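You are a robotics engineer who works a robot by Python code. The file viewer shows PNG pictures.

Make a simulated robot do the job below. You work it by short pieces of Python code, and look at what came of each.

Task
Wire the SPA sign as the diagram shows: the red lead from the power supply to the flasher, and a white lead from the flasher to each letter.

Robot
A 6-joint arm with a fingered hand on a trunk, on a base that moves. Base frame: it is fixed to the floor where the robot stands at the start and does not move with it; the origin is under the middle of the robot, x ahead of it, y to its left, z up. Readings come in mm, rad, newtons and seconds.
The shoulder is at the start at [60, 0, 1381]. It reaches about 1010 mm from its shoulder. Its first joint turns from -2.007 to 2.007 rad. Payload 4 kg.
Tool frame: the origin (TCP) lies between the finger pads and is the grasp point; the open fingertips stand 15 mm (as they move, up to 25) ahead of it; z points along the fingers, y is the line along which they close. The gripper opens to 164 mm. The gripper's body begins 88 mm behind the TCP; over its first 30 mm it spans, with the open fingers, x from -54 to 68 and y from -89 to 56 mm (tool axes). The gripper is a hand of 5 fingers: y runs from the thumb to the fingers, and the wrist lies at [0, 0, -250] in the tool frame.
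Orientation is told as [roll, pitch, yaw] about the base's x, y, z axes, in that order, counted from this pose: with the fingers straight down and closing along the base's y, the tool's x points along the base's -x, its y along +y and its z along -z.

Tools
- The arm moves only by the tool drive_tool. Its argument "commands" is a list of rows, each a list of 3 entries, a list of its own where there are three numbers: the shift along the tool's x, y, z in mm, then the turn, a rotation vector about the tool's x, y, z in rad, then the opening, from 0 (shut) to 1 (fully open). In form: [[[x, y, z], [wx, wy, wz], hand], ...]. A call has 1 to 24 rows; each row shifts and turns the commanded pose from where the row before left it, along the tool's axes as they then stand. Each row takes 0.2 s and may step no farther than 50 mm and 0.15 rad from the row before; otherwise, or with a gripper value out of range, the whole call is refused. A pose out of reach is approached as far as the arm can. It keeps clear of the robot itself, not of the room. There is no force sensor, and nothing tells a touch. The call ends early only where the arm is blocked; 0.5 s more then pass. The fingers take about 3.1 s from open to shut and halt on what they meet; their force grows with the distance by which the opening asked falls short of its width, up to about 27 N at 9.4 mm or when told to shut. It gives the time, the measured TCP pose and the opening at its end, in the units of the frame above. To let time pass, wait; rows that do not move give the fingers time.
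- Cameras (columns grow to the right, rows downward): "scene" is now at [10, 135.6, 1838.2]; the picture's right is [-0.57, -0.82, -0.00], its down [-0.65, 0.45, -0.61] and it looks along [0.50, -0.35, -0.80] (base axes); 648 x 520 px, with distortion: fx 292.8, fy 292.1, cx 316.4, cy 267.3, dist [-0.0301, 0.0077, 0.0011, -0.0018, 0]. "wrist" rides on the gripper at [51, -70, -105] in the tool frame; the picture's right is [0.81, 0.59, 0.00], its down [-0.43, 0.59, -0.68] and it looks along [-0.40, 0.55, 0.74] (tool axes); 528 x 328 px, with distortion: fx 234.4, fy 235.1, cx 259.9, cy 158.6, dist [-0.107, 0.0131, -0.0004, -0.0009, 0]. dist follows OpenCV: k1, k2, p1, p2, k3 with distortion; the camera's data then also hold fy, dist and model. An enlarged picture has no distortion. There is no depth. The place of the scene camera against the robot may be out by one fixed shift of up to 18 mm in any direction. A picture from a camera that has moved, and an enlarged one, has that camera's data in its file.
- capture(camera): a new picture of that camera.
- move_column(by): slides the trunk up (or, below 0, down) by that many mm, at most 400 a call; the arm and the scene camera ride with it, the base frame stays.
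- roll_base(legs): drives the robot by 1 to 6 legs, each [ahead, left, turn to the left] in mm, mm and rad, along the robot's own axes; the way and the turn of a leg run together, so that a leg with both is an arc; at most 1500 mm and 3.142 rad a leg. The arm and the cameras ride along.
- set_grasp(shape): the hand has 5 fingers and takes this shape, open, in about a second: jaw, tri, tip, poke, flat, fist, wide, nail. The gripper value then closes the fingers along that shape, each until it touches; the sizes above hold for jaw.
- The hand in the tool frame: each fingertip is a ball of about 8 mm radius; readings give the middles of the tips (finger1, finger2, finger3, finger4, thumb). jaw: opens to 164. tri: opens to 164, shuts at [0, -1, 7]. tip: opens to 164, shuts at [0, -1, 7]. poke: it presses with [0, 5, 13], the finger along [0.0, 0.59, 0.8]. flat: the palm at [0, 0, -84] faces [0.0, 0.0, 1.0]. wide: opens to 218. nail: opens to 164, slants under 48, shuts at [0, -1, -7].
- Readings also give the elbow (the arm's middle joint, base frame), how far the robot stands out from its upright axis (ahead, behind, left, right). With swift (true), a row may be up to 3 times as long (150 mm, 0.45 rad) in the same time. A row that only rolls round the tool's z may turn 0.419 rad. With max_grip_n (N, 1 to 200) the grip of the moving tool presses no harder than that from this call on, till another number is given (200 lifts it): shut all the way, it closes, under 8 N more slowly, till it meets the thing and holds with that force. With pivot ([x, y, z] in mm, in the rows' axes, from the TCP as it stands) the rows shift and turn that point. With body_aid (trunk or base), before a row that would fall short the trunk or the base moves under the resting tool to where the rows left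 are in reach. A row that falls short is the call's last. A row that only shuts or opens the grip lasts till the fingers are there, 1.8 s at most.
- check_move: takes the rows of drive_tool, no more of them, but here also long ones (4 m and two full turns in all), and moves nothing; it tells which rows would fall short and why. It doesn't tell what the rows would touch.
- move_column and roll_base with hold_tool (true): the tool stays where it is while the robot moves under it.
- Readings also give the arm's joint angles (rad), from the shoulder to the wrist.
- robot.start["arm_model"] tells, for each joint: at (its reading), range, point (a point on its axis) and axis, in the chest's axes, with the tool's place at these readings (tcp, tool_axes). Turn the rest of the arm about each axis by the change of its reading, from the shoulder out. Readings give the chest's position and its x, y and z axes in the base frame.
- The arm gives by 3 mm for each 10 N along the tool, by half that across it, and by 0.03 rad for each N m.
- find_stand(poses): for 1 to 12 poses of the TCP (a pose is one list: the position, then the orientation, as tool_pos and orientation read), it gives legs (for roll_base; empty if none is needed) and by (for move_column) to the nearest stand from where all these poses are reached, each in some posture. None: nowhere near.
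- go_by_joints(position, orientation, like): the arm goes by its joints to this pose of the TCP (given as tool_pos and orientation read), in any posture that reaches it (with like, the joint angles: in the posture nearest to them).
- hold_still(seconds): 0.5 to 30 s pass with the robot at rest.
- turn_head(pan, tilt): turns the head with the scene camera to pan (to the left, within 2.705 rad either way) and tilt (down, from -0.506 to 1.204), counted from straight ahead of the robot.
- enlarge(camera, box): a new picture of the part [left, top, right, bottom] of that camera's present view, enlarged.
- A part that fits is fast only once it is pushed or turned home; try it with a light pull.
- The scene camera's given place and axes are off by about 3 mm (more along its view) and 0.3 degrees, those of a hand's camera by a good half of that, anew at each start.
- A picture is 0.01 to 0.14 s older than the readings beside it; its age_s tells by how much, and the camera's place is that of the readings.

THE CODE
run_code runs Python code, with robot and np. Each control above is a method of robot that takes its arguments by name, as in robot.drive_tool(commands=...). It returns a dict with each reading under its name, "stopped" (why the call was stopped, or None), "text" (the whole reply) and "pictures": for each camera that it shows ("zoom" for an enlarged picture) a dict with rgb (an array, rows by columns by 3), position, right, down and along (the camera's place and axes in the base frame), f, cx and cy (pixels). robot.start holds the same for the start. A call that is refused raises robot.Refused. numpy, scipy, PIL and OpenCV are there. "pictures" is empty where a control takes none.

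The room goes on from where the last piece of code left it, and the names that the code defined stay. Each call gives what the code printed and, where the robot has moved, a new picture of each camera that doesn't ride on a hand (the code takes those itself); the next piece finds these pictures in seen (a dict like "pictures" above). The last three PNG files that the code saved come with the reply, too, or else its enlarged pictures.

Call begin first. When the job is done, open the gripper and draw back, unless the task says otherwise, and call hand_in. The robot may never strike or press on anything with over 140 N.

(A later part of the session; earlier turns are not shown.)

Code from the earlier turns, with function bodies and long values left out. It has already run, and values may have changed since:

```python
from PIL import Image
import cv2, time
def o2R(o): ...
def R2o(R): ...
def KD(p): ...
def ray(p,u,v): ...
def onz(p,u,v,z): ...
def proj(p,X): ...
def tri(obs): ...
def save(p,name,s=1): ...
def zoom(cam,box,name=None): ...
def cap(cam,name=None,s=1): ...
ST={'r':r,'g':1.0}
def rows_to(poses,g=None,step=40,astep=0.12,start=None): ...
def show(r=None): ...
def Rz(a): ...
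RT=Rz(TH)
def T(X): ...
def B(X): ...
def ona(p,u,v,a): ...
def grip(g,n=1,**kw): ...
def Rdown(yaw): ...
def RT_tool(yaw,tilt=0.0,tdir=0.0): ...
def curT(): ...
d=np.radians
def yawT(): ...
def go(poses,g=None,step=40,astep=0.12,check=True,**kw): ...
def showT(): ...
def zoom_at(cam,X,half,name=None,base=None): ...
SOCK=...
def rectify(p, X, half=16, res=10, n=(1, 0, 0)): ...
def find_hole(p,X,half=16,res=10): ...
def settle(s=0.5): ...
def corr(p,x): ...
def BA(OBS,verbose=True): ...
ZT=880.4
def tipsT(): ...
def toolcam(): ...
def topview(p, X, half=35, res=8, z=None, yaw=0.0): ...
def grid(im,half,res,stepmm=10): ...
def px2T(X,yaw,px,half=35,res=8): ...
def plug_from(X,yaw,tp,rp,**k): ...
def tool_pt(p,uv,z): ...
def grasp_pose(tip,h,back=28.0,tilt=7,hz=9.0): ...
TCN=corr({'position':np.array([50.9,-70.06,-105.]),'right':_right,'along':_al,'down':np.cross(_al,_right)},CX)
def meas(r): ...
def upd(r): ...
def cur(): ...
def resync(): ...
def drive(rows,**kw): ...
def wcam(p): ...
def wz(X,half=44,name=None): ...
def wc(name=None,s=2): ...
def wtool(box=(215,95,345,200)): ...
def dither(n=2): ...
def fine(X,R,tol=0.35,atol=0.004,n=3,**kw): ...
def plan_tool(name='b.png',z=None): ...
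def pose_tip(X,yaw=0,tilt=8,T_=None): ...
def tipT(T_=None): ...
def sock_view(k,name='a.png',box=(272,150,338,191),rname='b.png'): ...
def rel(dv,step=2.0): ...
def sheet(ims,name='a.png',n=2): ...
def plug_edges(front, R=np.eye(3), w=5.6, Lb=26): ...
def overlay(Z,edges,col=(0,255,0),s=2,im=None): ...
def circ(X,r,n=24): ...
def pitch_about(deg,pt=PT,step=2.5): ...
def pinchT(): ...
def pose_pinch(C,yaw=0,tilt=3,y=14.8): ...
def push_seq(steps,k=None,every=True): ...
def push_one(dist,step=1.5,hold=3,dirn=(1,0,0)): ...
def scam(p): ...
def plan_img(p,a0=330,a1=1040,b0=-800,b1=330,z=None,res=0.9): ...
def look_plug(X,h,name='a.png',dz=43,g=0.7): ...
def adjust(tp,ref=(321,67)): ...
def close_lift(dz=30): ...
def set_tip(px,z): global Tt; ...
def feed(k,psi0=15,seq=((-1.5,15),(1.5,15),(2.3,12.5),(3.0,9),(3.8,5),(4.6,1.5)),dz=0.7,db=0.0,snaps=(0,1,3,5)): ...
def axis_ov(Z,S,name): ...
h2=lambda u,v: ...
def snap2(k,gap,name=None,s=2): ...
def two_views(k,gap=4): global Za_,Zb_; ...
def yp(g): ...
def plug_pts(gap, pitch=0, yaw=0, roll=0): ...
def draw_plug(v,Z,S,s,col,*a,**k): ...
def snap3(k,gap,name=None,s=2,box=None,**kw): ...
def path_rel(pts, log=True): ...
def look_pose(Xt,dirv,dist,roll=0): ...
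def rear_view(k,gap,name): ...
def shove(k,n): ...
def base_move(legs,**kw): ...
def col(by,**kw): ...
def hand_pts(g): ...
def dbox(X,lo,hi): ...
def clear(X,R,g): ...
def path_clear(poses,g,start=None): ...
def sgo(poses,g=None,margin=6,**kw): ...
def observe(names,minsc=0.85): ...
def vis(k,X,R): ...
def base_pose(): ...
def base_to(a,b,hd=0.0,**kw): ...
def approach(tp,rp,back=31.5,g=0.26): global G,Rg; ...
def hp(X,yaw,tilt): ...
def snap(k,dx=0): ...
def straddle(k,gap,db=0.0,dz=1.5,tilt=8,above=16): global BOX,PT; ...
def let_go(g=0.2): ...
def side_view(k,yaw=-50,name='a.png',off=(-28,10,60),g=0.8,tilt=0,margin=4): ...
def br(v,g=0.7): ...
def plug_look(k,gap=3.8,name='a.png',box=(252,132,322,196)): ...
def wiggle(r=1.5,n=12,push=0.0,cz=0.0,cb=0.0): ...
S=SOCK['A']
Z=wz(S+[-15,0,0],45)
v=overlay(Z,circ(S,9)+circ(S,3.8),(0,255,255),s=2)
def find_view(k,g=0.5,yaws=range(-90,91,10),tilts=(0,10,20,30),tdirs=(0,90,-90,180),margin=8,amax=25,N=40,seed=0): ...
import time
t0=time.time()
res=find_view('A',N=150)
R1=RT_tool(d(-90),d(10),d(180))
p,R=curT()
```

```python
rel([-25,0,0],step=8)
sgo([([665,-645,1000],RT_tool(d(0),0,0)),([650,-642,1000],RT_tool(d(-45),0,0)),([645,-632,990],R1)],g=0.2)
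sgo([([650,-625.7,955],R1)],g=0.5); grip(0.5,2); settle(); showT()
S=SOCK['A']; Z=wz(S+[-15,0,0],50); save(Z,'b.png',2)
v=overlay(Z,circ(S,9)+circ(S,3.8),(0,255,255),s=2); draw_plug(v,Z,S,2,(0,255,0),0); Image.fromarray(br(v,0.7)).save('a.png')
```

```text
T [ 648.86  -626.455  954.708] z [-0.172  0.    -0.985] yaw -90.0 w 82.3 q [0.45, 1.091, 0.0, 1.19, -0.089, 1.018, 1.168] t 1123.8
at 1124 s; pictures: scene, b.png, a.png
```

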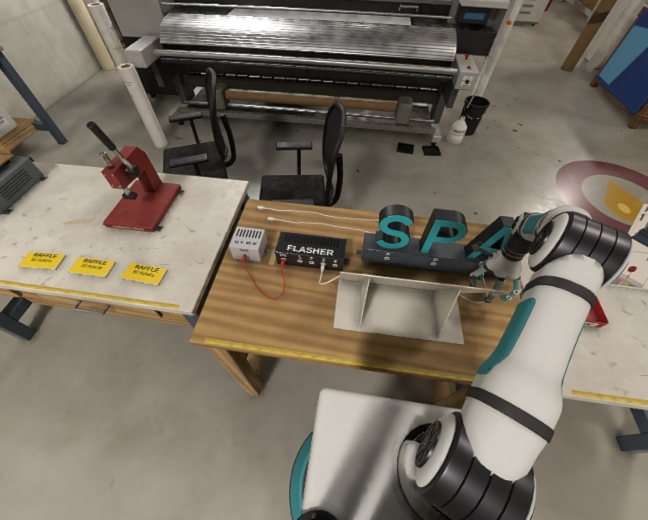

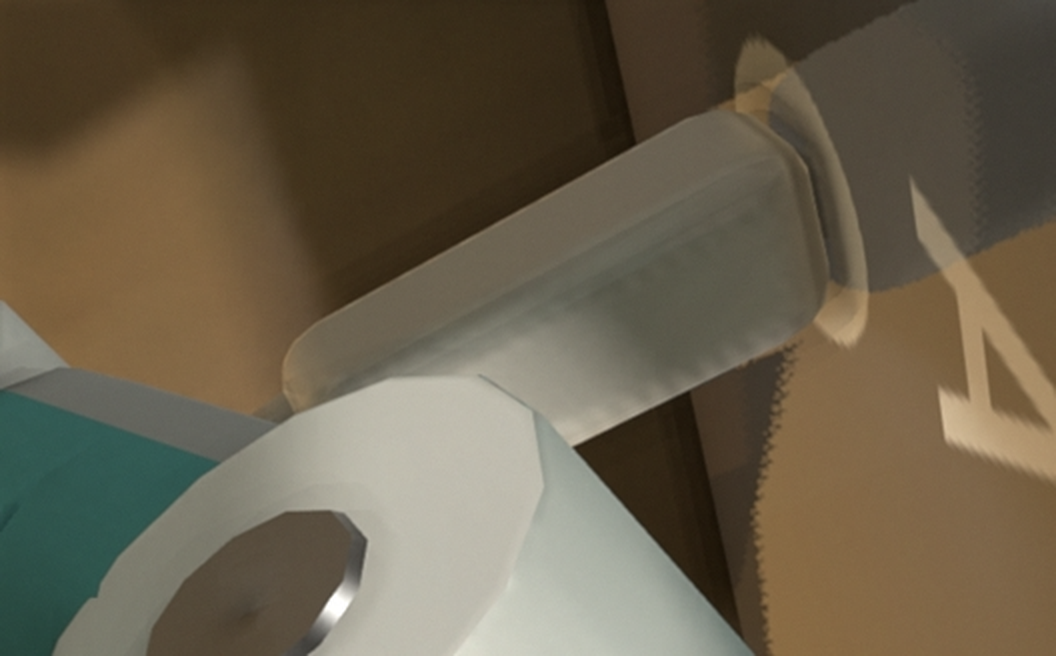

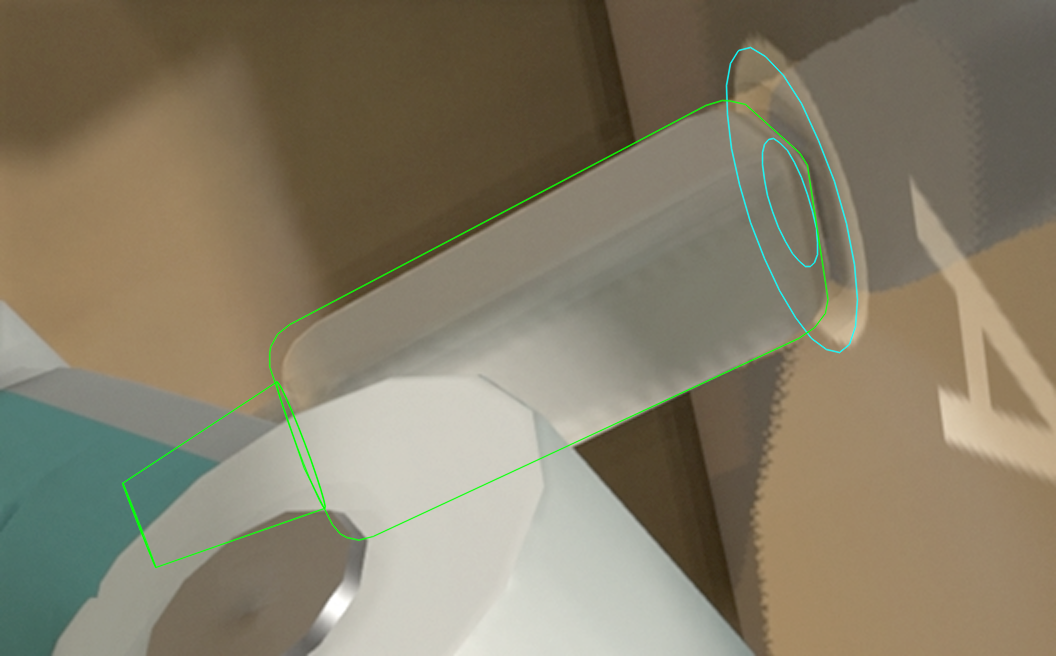

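```python
sgo([([650,-640,1000],RT_tool(d(-90),d(3),d(180))),([650,-650,1100],RT_tool(d(-45),0,0)),([650,-650,1230],RT_tool(d(0),d(15),0))],g=0.3)
showT(); print(ST['r'].keys())
```

```text
T [ 649.529 -650.041 1229.708] z [ 0.26  -0.003 -0.966] yaw 0.2 w 48.8 q [0.565, 0.476, 0.0, 1.52, 0.173, 0.927, -0.661] t 1127.4
dict_keys(['stopped', 'text', 'clock', 'tool_pos', 'orientation', 'gripper_width', 'shape', 'fingertips', 'joint angles', 'elbow', "joints allow a turn about the tool's z of", 'trunk travel left (down, up)', 'robot x, y, heading', 'stands out', 'chest position', 'chest axes', 'head pan, tilt', 'pictures'])
at 1127 s; pictures: scene
```

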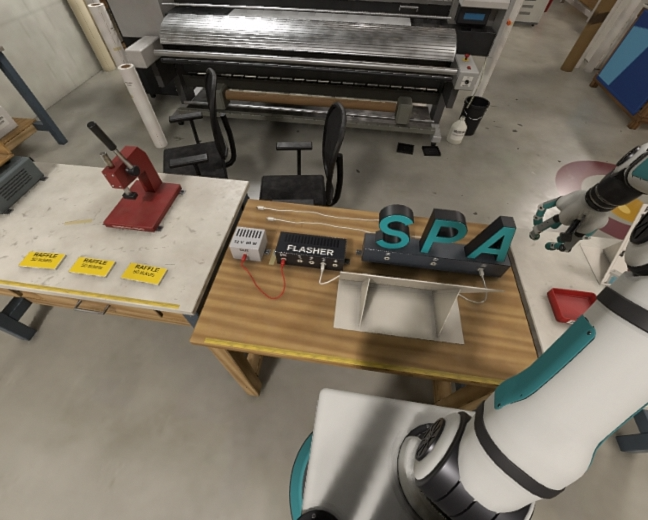

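```python
Z=zoom('scene',(345,190,535,342)); save(Z,'a.png',2)
Z=zoom('scene',(220,180,400,324)); save(Z,'b.png',2)
print(base_pose(), T(ST['r']['chest position']))
```

```text
(array([  35.688, -334.342]), -0.0020000000000000018) [  35.688 -334.342 1307.9  ]
at 1127 s; pictures: a.png, b.png
```

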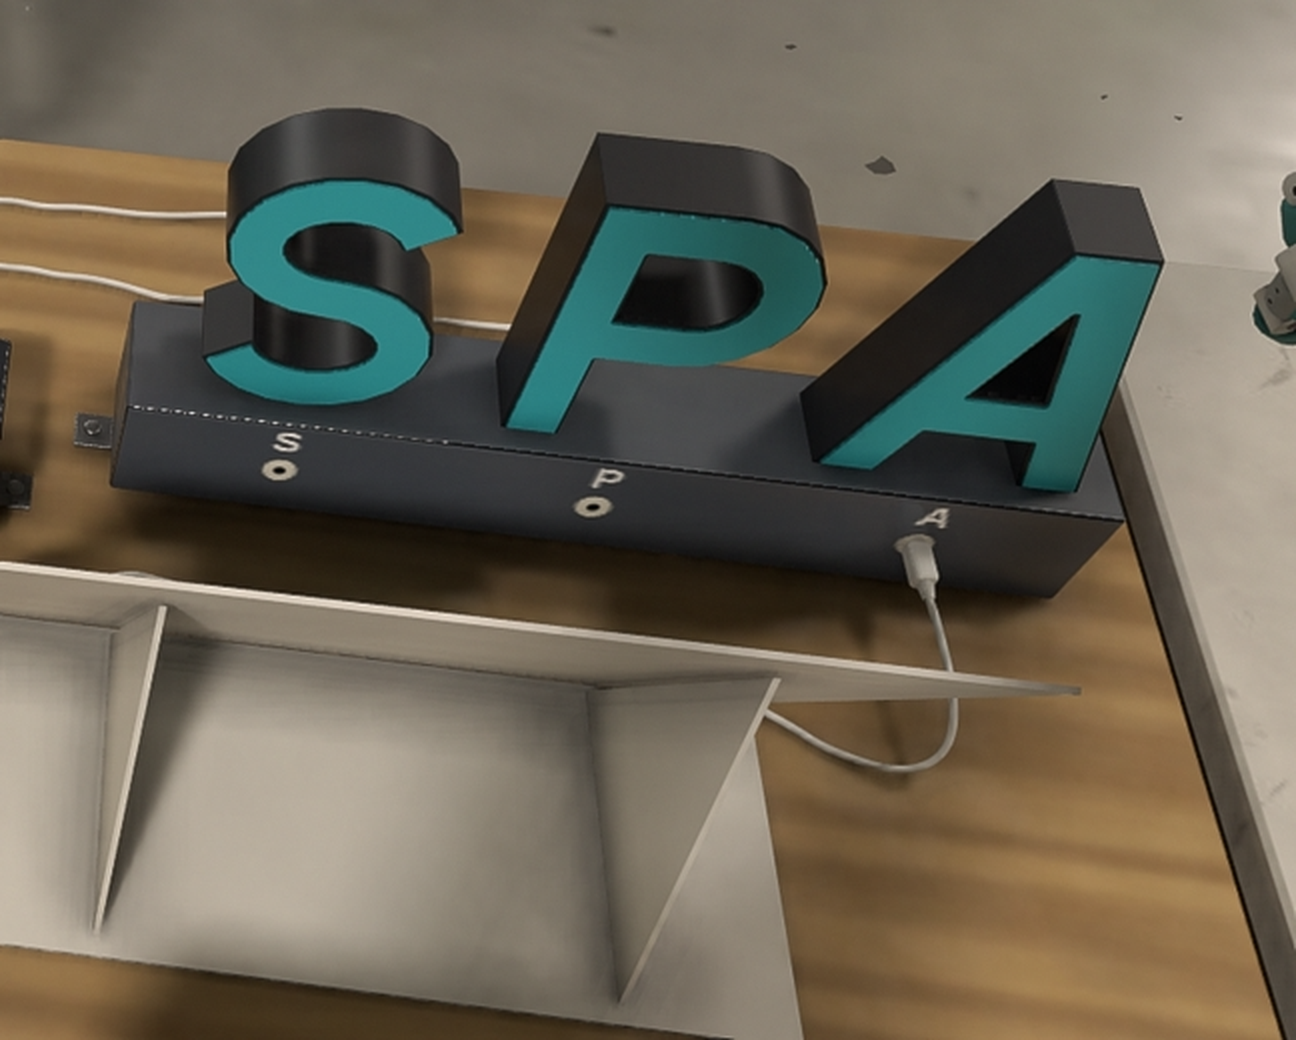

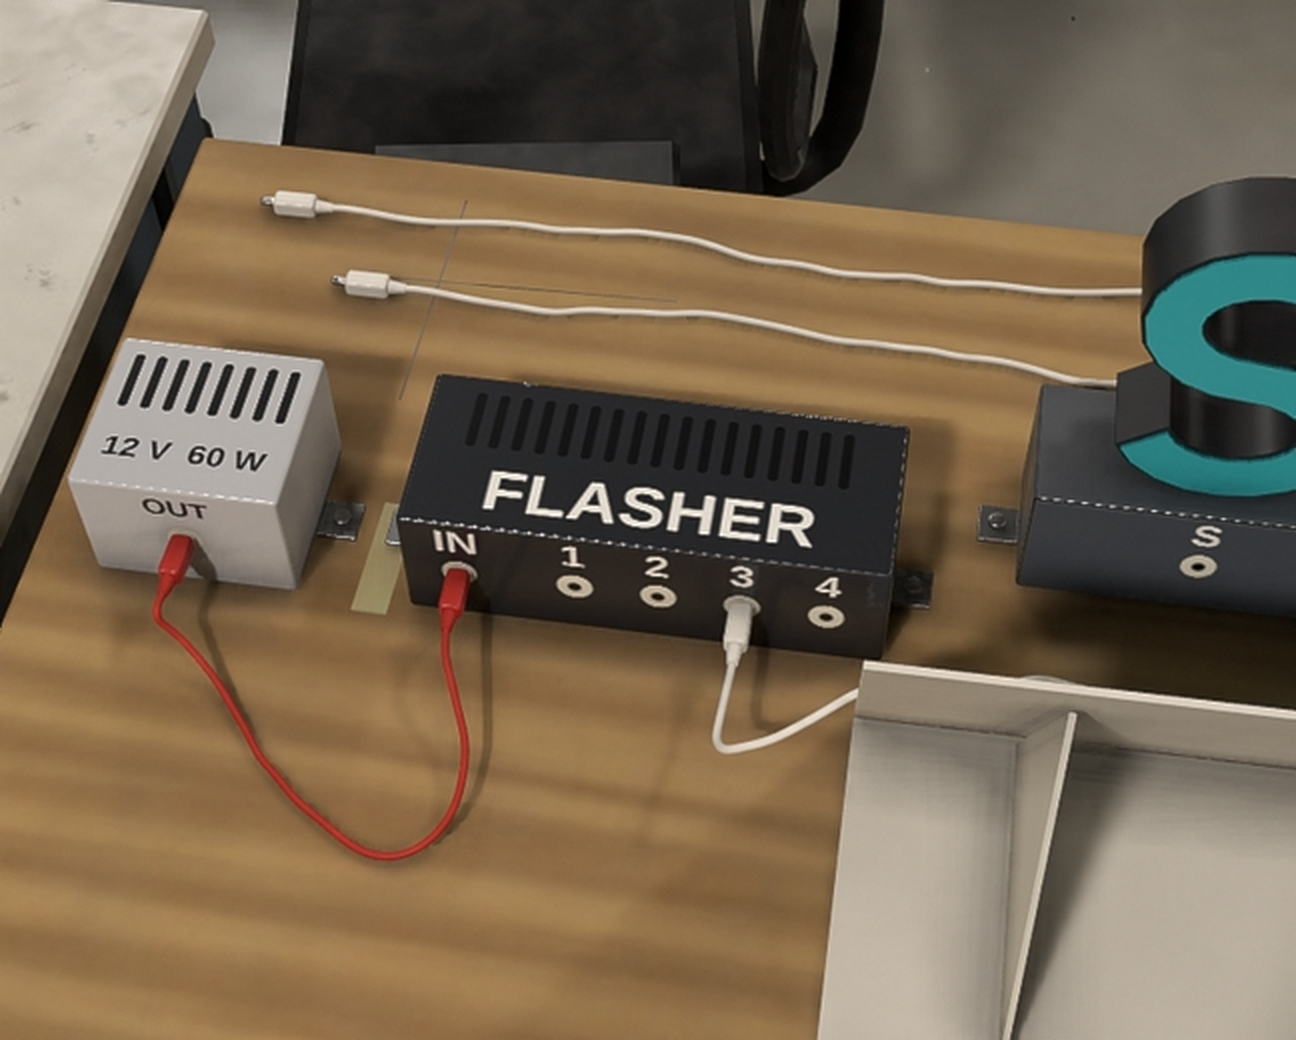

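```python
sgo([([640,-400,1290],RT_tool(d(30),d(15),0)),([600,-150,1290],RT_tool(d(60),d(10),0))],g=0.3)
base_to(36,-55); base_to(195,-55); showT(); print(base_pose(), T(ST['r']['chest position']), ST['r']['trunk travel left (down, up)'])
def reach(poses,g=None):
    poses=[(B(q[0]),)+tuple(q[1:]) for q in poses]
    return robot.check_move(commands=rows_to(poses,g=g,step=2000,astep=1.5)[:24])['text']
print(reach([([880,150,1100],RT_tool(d(90))),([906,185,ZT+49],RT_tool(d(90))),([906,165,ZT+13],RT_tool(d(90)))]))
```

```text
stopped None chest [  35.394  -52.992 1308.5  ] hd [13.1, -58.5, -0.381]
stopped None chest [ 195.241  -53.051 1308.   ] hd [159.4, -126.3, -0.378]
T [ 759.775  130.577 1289.797] z [ 0.172  0.009 -0.985] yaw 60.8 w 48.8 q [-0.379, 0.192, 0.0, 1.749, -0.065, 1.038, -0.646] t 1135.9
(array([195.241, -53.051]), -0.0010000000000000009) [ 195.241  -53.051 1308.   ] [-836.0, 154.0]
every row is in reach
fingertips at the last pose, as now bent (base frame): [[871.0, -178.0, 887.0], [894.0, -149.0, 887.0], [930.0, -163.0, 887.0], [926.0, -201.0, 886.0], [890.0, -210.0, 886.0]]
at 1136 s; pictures: scene
```

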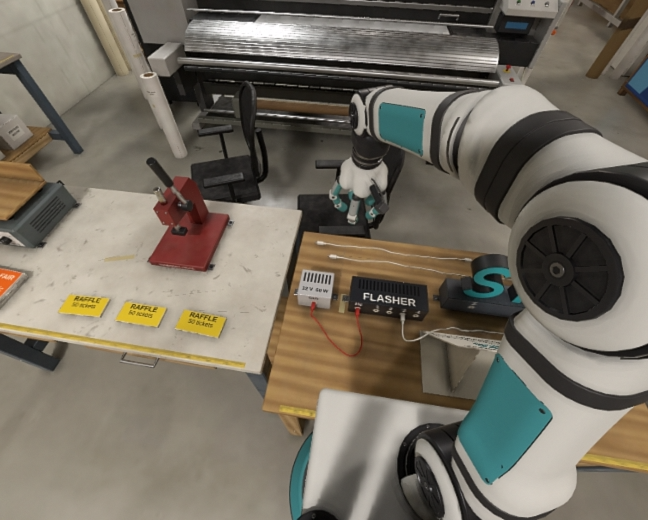

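```python
sgo([([880,170,1120],RT_tool(d(90)))],g=0.3)
print(clear([906,185,ZT+49],RT_tool(d(90)),0.6))
LX,LH,Z=look_plug([906,190],d(90),g=0.6); showT()
```

```text
{'table': 33.5, 'psu': 44.6, 'flasher': 63.7, 'sign': 303.7, 'letters': 308.5, 'card': 320.0, 'ribs': 420.7}
T [905.971 181.771 928.883] z [ 0.003 -0.003 -1.   ] yaw 89.9 w 97.8 q [-0.351, 1.218, 0.0, 0.998, -0.002, 0.922, -1.218] t 1142.0
at 1142 s; pictures: scene, a.png
```

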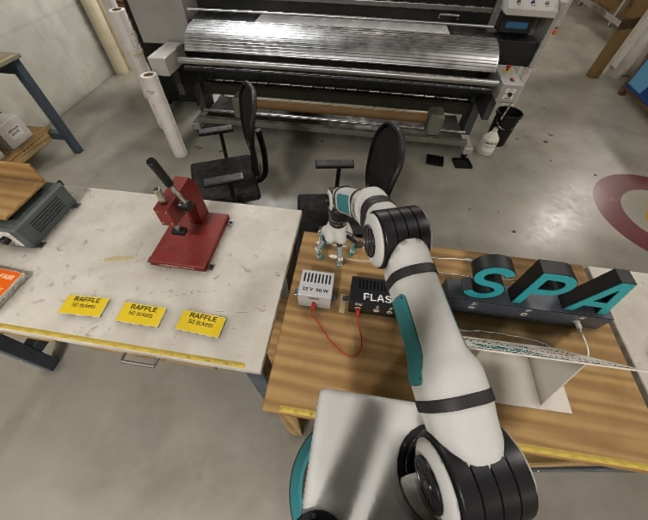

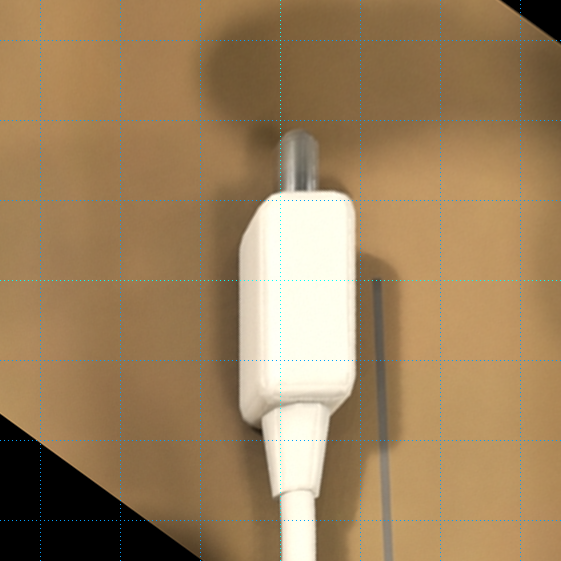

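```python
Z=approach((299,130),(296,495))
```

```text
tip [908.375 208.75  886.4  ] heading 89.5 len 45.6
{'table': -0.0, 'psu': 60.4, 'flasher': 62.1, 'sign': 287.2, 'letters': 297.4, 'card': 305.0, 'ribs': 413.8}
T [908.106 158.669 898.817] z [-0.001 -0.124 -0.992] yaw 89.5 w 42.4 q [-0.36, 1.311, 0.0, 0.906, -0.145, 0.974, -1.117] t 1153.6
[907.966 158.949 898.7  ] [ 1.002 -1.698 -0.14 ]
at 1154 s; pictures: scene, a.png
```

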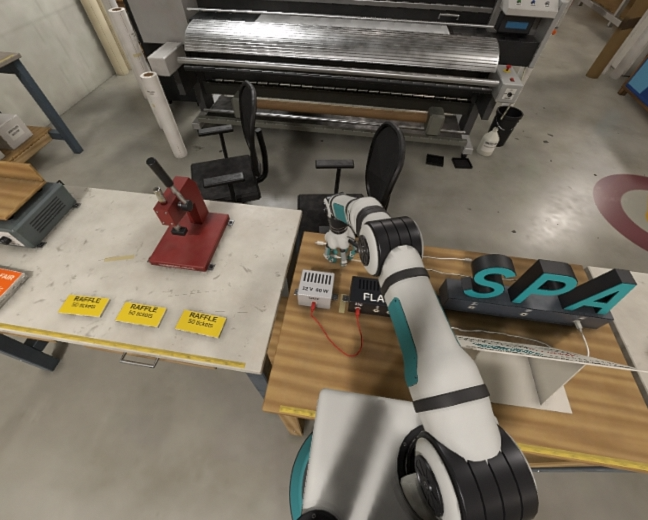

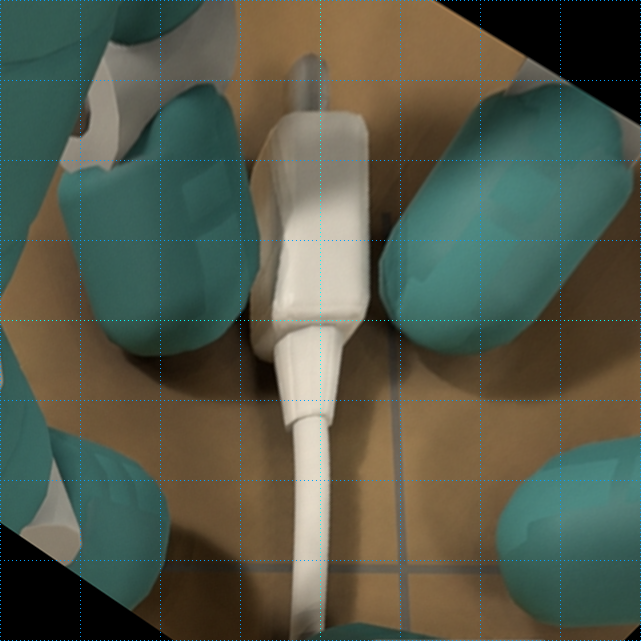

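```python
adjust((310,55),ref=(321,73))
ZL=close_lift()
```

```text
[[19.2, -5.7, 5.6], [13.1, 16.9, 6.4], [-11.4, 17.4, 6.5], [-17.7, -5.2, 7.2], [0.2, -19.7, 7.1]]
T [906.271 161.172 928.677] z [-0.    -0.128 -0.992] yaw 89.5 w 22.0 q [-0.363, 1.241, 0.0, 0.962, -0.145, 0.988, -1.115] t 1159.2
[[19.2, -5.7, 5.6], [11.7, 16.3, 7.6], [-12.3, 15.4, 5.7], [-17.7, -5.2, 7.2], [0.2, -19.7, 7.1]]
at 1159 s; pictures: scene, a.png, b.png, c.png
```

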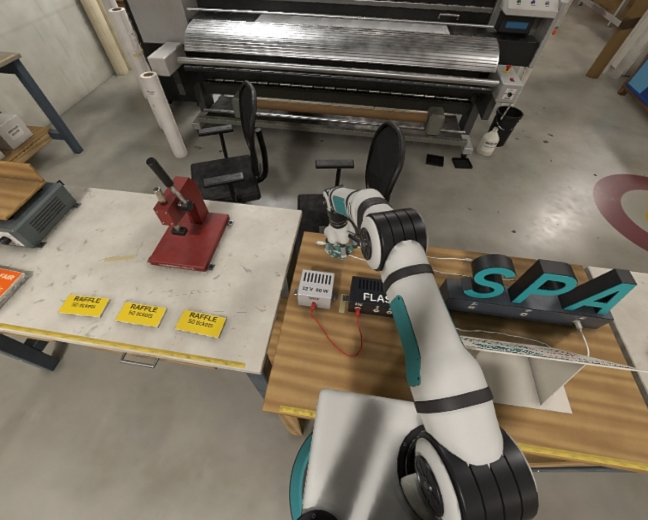

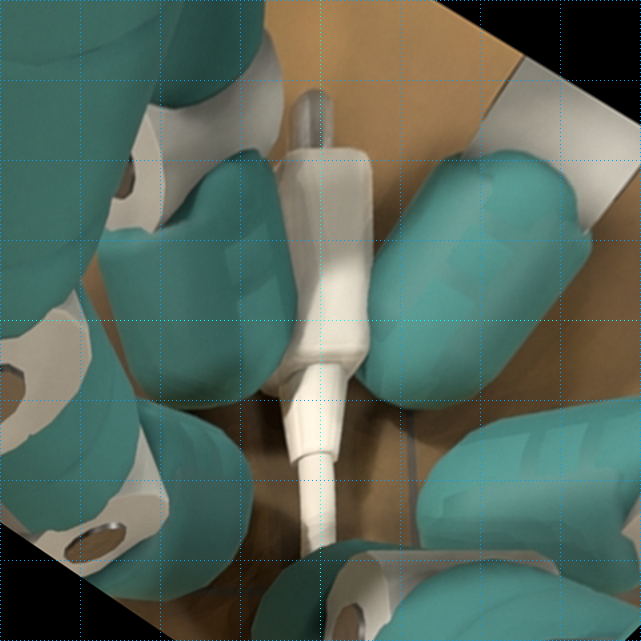

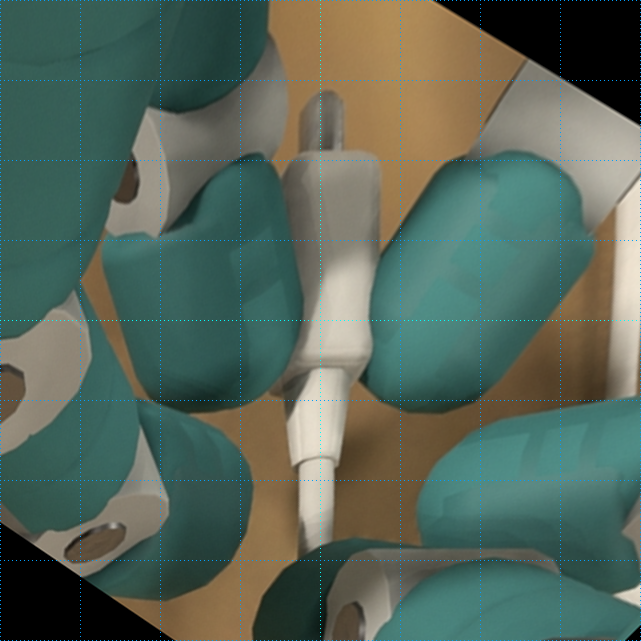

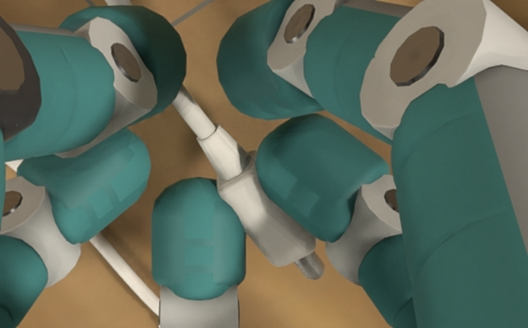

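```python
set_tip((324,91),ZL); PT=np.array([0,15.7,7.])
P1=[hp([900,175,1020],80,15),hp([895,170,1150],60,35),hp([890,160,1300],35,55),hp([885,150,1450],33,55)]
print(reach(P1+[hp([875,120,1600],25,62)]))
go(P1,step=25,astep=0.08); settle(); showT(); print(ST['r']['fingertips'][1:3])
save(zoom('wrist',(232,110,372,197)),'a.png')
```

```text
Tt [-0.501 48.092  6.452]
every row is in reach
fingertips at the last pose, as now bent (base frame): [[858.0, -193.0, 1591.0], [869.0, -199.0, 1610.0], [869.0, -223.0, 1610.0], [861.0, -230.0, 1591.0], [854.0, -212.0, 1579.0]]
T [ 884.2    149.677 1448.406] z [ 0.687  0.447 -0.573] yaw 32.5 w 22.4 q [-0.201, 0.075, 0.0, 1.751, 0.696, 0.49, -0.852] t 1166.5
[[11.7, 16.3, 7.6], [-11.1, 16.2, 6.3]]
at 1167 s; pictures: scene, a.png
```

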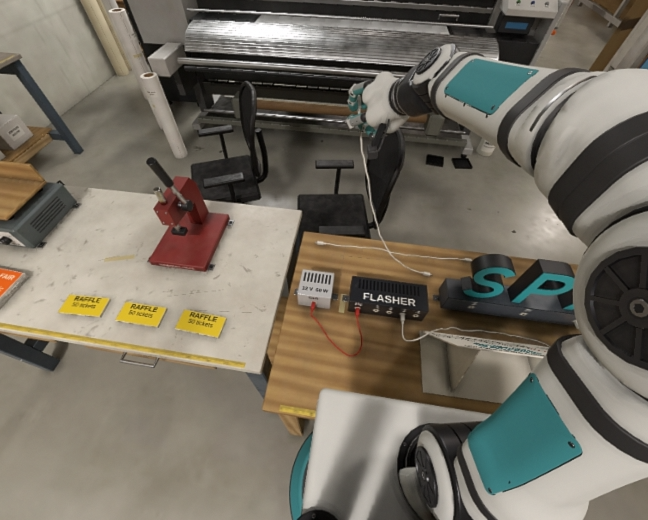

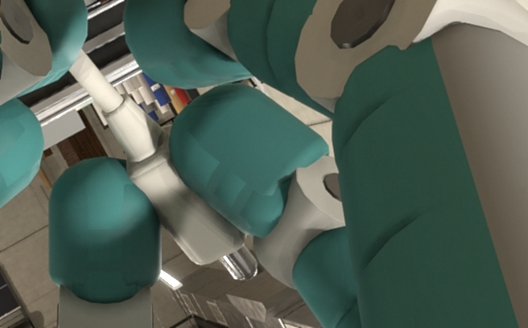

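```python
go([hp([875,100,1600],25,62)],step=20,astep=0.08); settle()
col(130); showT(); settle(2)
p=scam(cap('scene')); save(p,'a.png',2)
```

```text
chest [ 196.719  -55.155 1436.9  ] None
T [ 874.667  100.12  1729.859] z [ 0.802  0.373 -0.466] yaw 25.5 w 22.3 q [-0.145, -0.049, 0.0, 1.578, 0.468, 0.597, -0.539] t 1172.0
at 1175 s; pictures: scene, a.png
```

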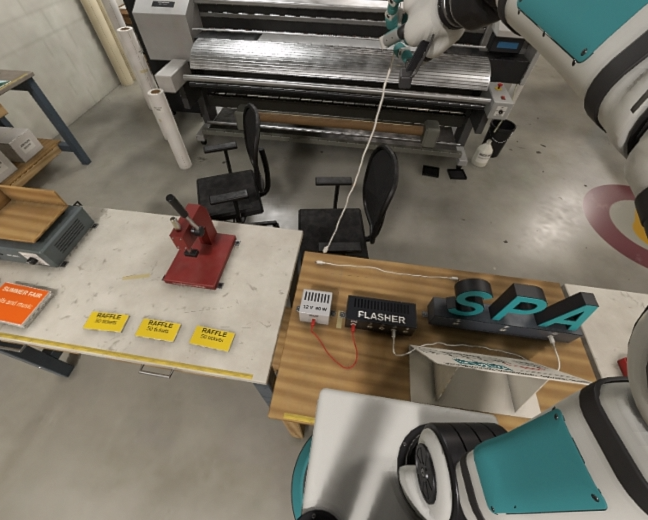

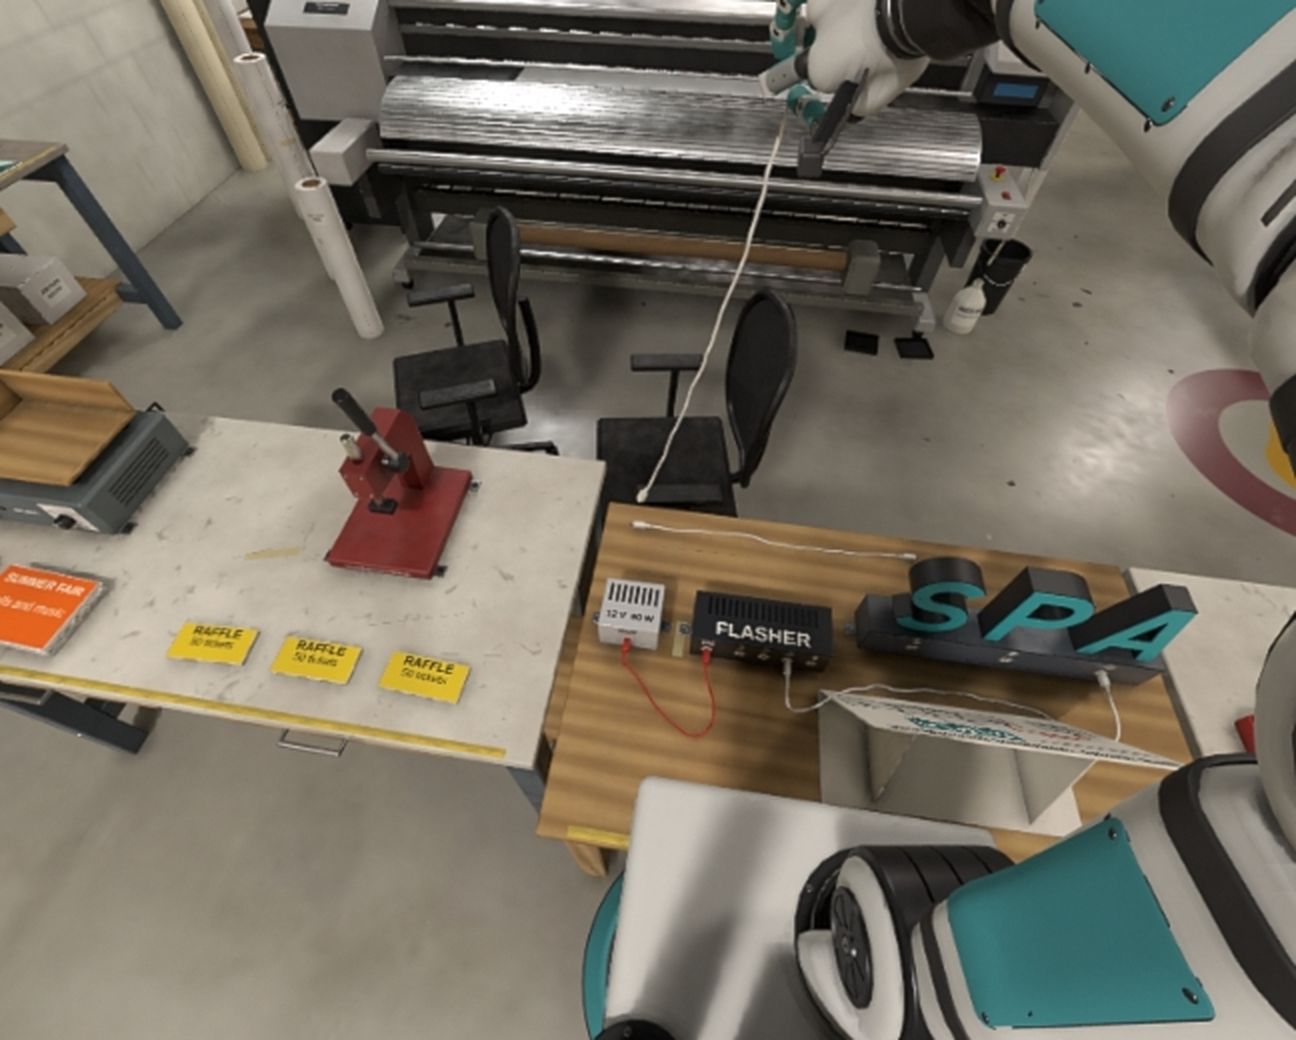

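```python
settle(6)
p,R=curT(); print(p)
ims=[]
for i in range(3):
    q=scam(cap('scene')); v=q['rgb'].copy()
    for z in (880,950,1000,1050,1100):
        u=proj(q,B([p[0]+10,p[1]+5,z]))[0]; cv2.circle(v,(int(round(u[0])),int(round(u[1]))),1,(255,0,0),-1)
    ims.append(v[20:330,280:460]); settle(0.5)
Image.fromarray(np.hstack(ims)).resize((1080,620),Image.LANCZOS).save('a.png')
```

```text
[ 874.691  100.061 1730.386]
at 1185 s; pictures: scene, a.png
```

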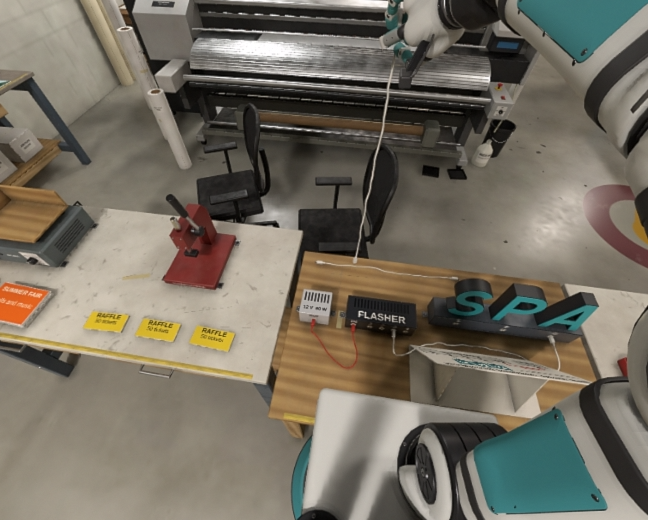

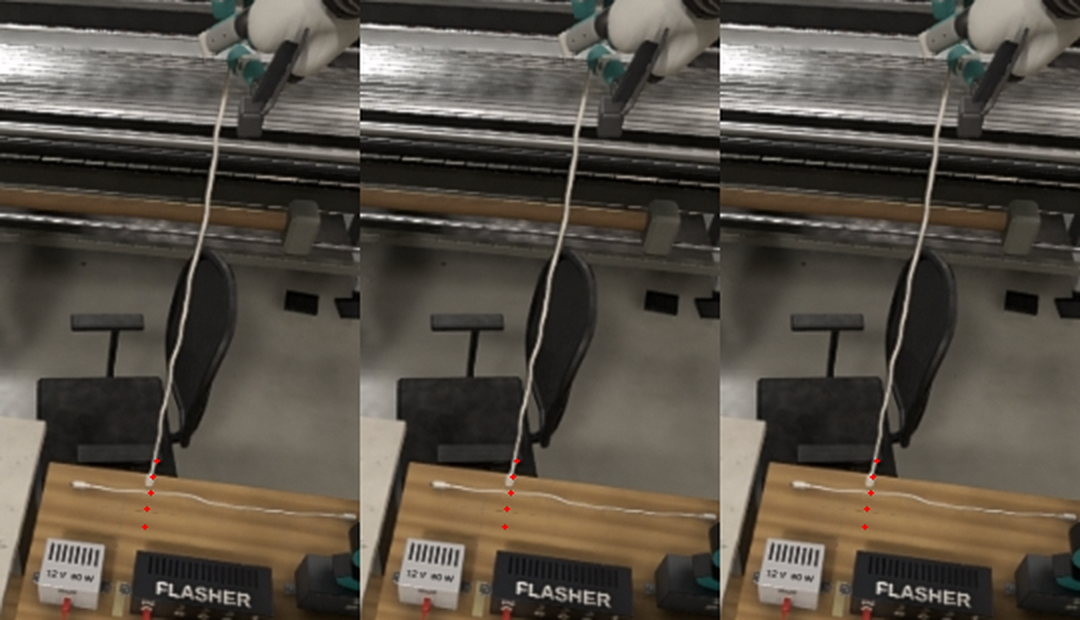

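```python
col(15)
base_to(-70,-58); settle(2); showT()
go([hp([585,268,1720],20,60)],step=12); settle(2)
col(-100); showT()
POUR=[hp([580,268,1600],20,60),hp([525,268,1545],20,58),hp([475,255,1490],18,55),hp([462,200,1435],15,52),hp([462,100,1335],10,46),hp([470,20,1255],5,40),hp([505,-18,1200],0,32),hp([565,-21,1120],0,22),hp([615,-21,1010],0,12)]
print(reach(POUR))
```

```text
chest [ 195.14   -55.242 1450.2  ] None
stopped None chest [ -66.737  -57.722 1450.5  ] hd [-80.5, -27.3, -0.382]
T [ 615.313   94.443 1746.649] z [ 0.803  0.37  -0.467] yaw 25.3 w 22.2 q [-0.145, -0.049, 0.0, 1.569, 0.461, 0.604, -0.531] t 1190.5
chest [ -64.992  -57.784 1353.1  ] None
T [ 585.766  267.205 1621.245] z [ 0.817  0.291 -0.498] yaw 20.3 w 22.5 q [-0.581, 0.056, 0.0, 1.503, -0.374, 0.581, 0.431] t 1198.9
every row is in reach
fingertips at the last pose, as now bent (base frame): [[568.0, -224.0, 1001.0], [584.0, -239.0, 1005.0], [577.0, -260.0, 1006.0], [554.0, -258.0, 1000.0], [549.0, -237.0, 997.0]]
at 1199 s; pictures: scene
```

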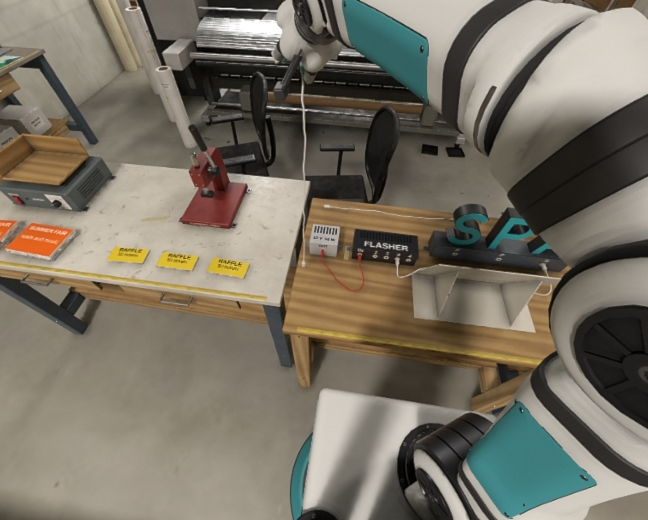

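```python
settle(3)
Z=zoom('scene',(275,215,395,311)); save(Z,'b.png',1)
go(POUR[:3],step=12); settle(1)
Z=zoom('scene',(275,215,425,335)); save(Z,'a.png',1.5 if False else 2)
```

```text
at 1209 s; pictures: scene, b.png, a.png
```

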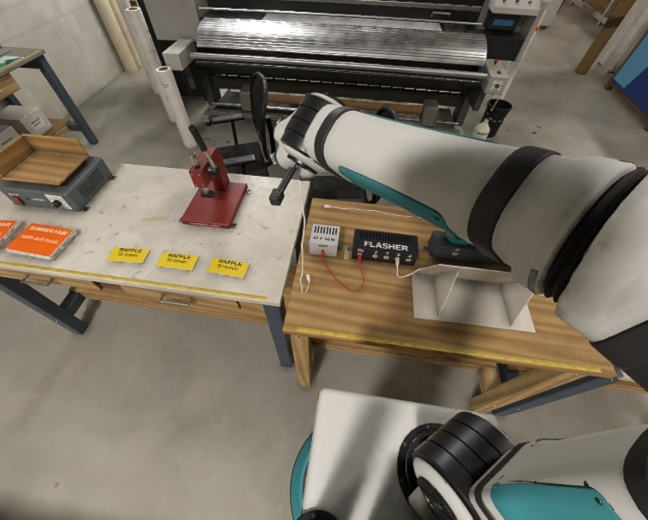

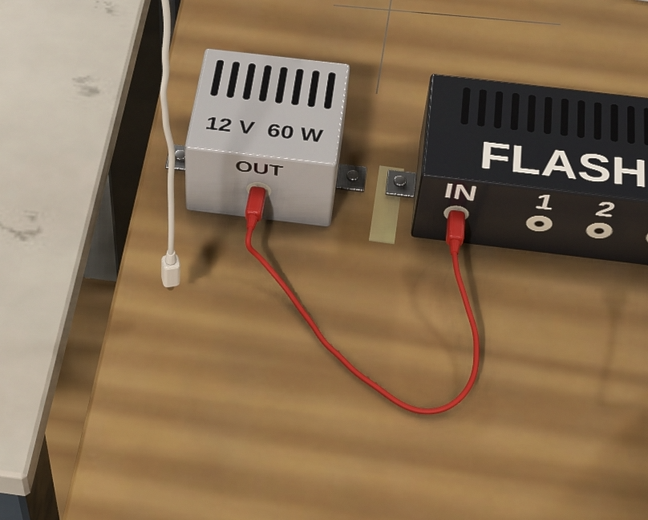

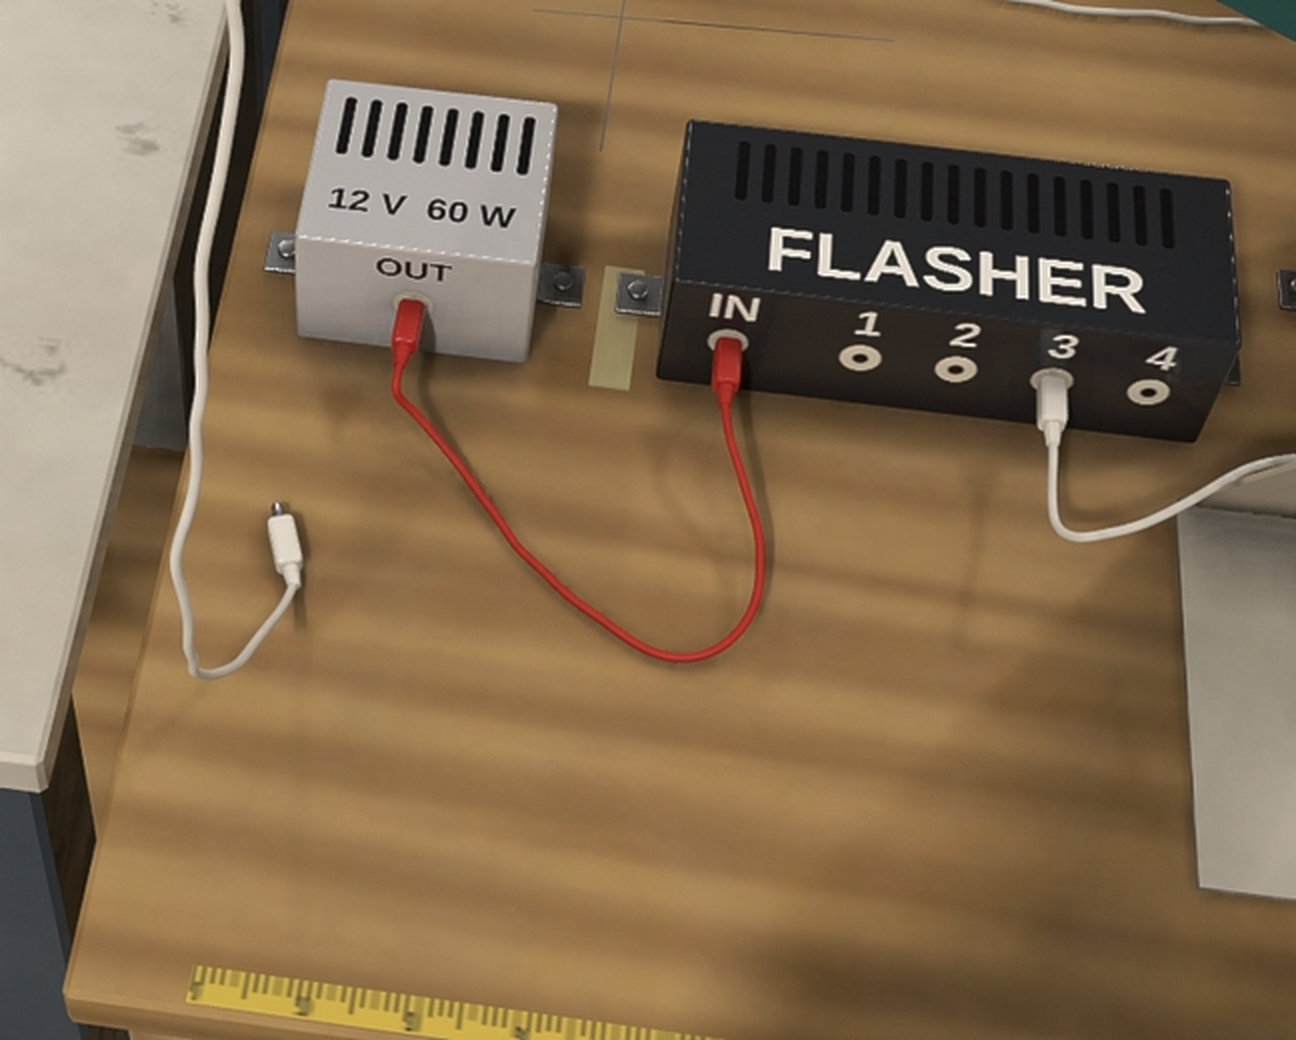

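```python
go([hp([468,180,1465],15,52),hp([465,90,1370],10,46),hp([475,20,1280],5,40)],step=12); settle(1)
Z=zoom('scene',(275,215,445,351)); save(Z,'a.png',2); print(ST['r']['fingertips'][1:3])
```

```text
[[11.1, 15.6, 6.5], [-11.6, 15.4, 7.4]]
at 1218 s; pictures: scene, a.png
```

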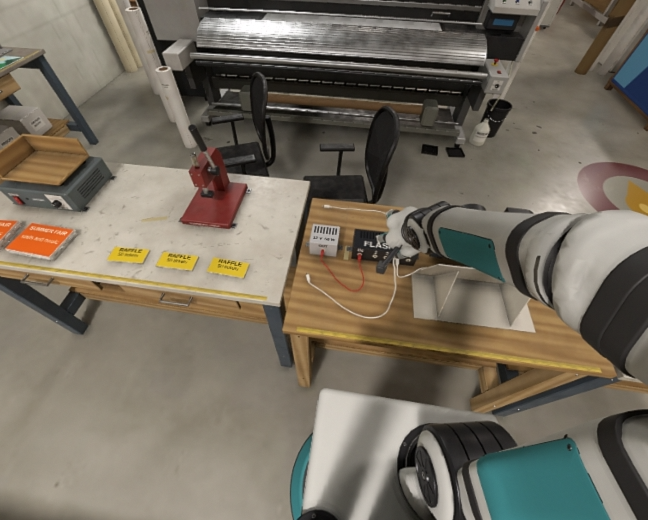

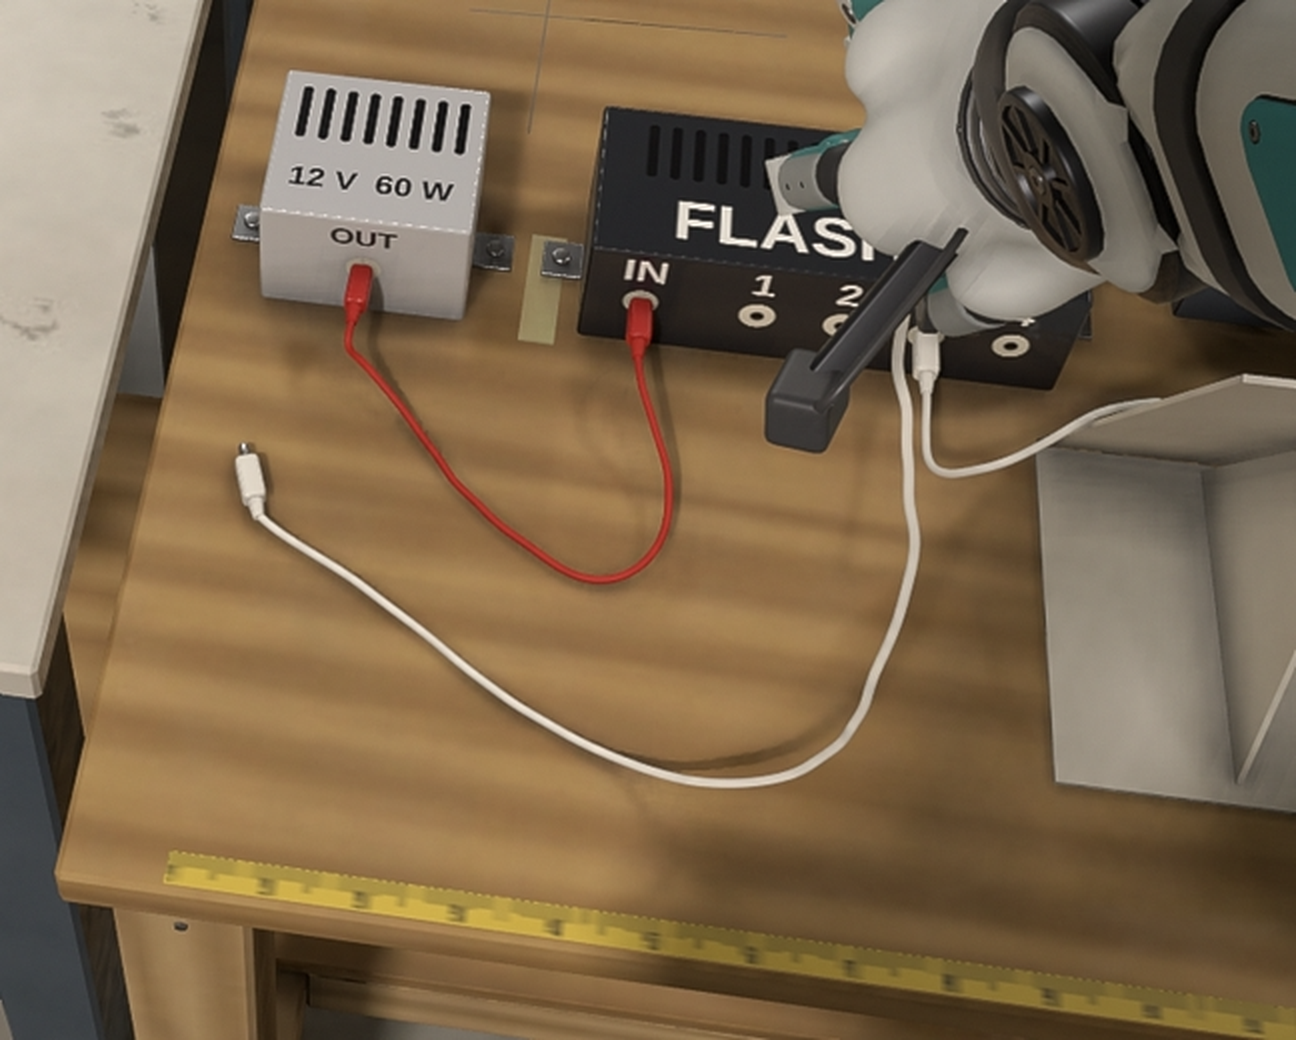

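```python
def clear_plug(X,R,g,k):
    H=hand_pts(g); Pw=np.array(X)+H[:,:3]@(RT.T@R).T; S=SOCK[k]
    return round(float((dbox(Pw,S+[-27,-6,-6],S+[0,6,6])-H[:,3]).min()),1), round(float((dbox(Pw,S+[-80,-3,-10],S+[-27,3,3])-H[:,3]).min()),1)
S=SOCK['2']
for dep in (-8,4):
    X,R=pose_tip(S+[dep,0,0],yaw=0.5,tilt=8); print(dep,clear(X,R,0.14),clear_plug(X,R,0.14,'3'),clear_plug(X,R,0.21,'3'))
go([hp([515,-15,1205],0,32),hp([570,-21,1125],0,22),hp([612,-21,1030],0,12)],step=12); settle()
base_to(0,-60,hold_tool=True); 
c=T(ST['r']['chest position']); col(float(1285-c[2]),hold_tool=True); showT()
Z=zoom('scene',(275,215,445,351)); save(Z,'a.png',2); print(ST['r']['fingertips'][1:3])
```

```text
-8 {'table': 16.0, 'psu': 157.2, 'flasher': 12.8, 'sign': 165.5, 'letters': 180.3, 'card': 42.6, 'ribs': 134.5} (7.9, -1.9) (5.4, -5.6)
4 {'table': 16.0, 'psu': 152.1, 'flasher': 1.9, 'sign': 160.0, 'letters': 174.7, 'card': 45.7, 'ribs': 140.0} (7.8, -1.9) (5.3, -5.6)
stopped None chest [  -0.595  -58.529 1351.6  ] hd [-22.6, -57.0, -0.382]
chest [  -1.079  -58.936 1288.7  ] None
T [ 612.067  -22.777 1028.6  ] z [ 0.208 -0.    -0.978] yaw -0.1 w 21.8 q [-0.079, 0.56, 0.0, 1.909, -0.033, 0.463, 0.103] t 1228.2
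[[10.9, 16.2, 6.4], [-10.4, 15.8, 6.4]]
at 1228 s; pictures: scene, a.png
```

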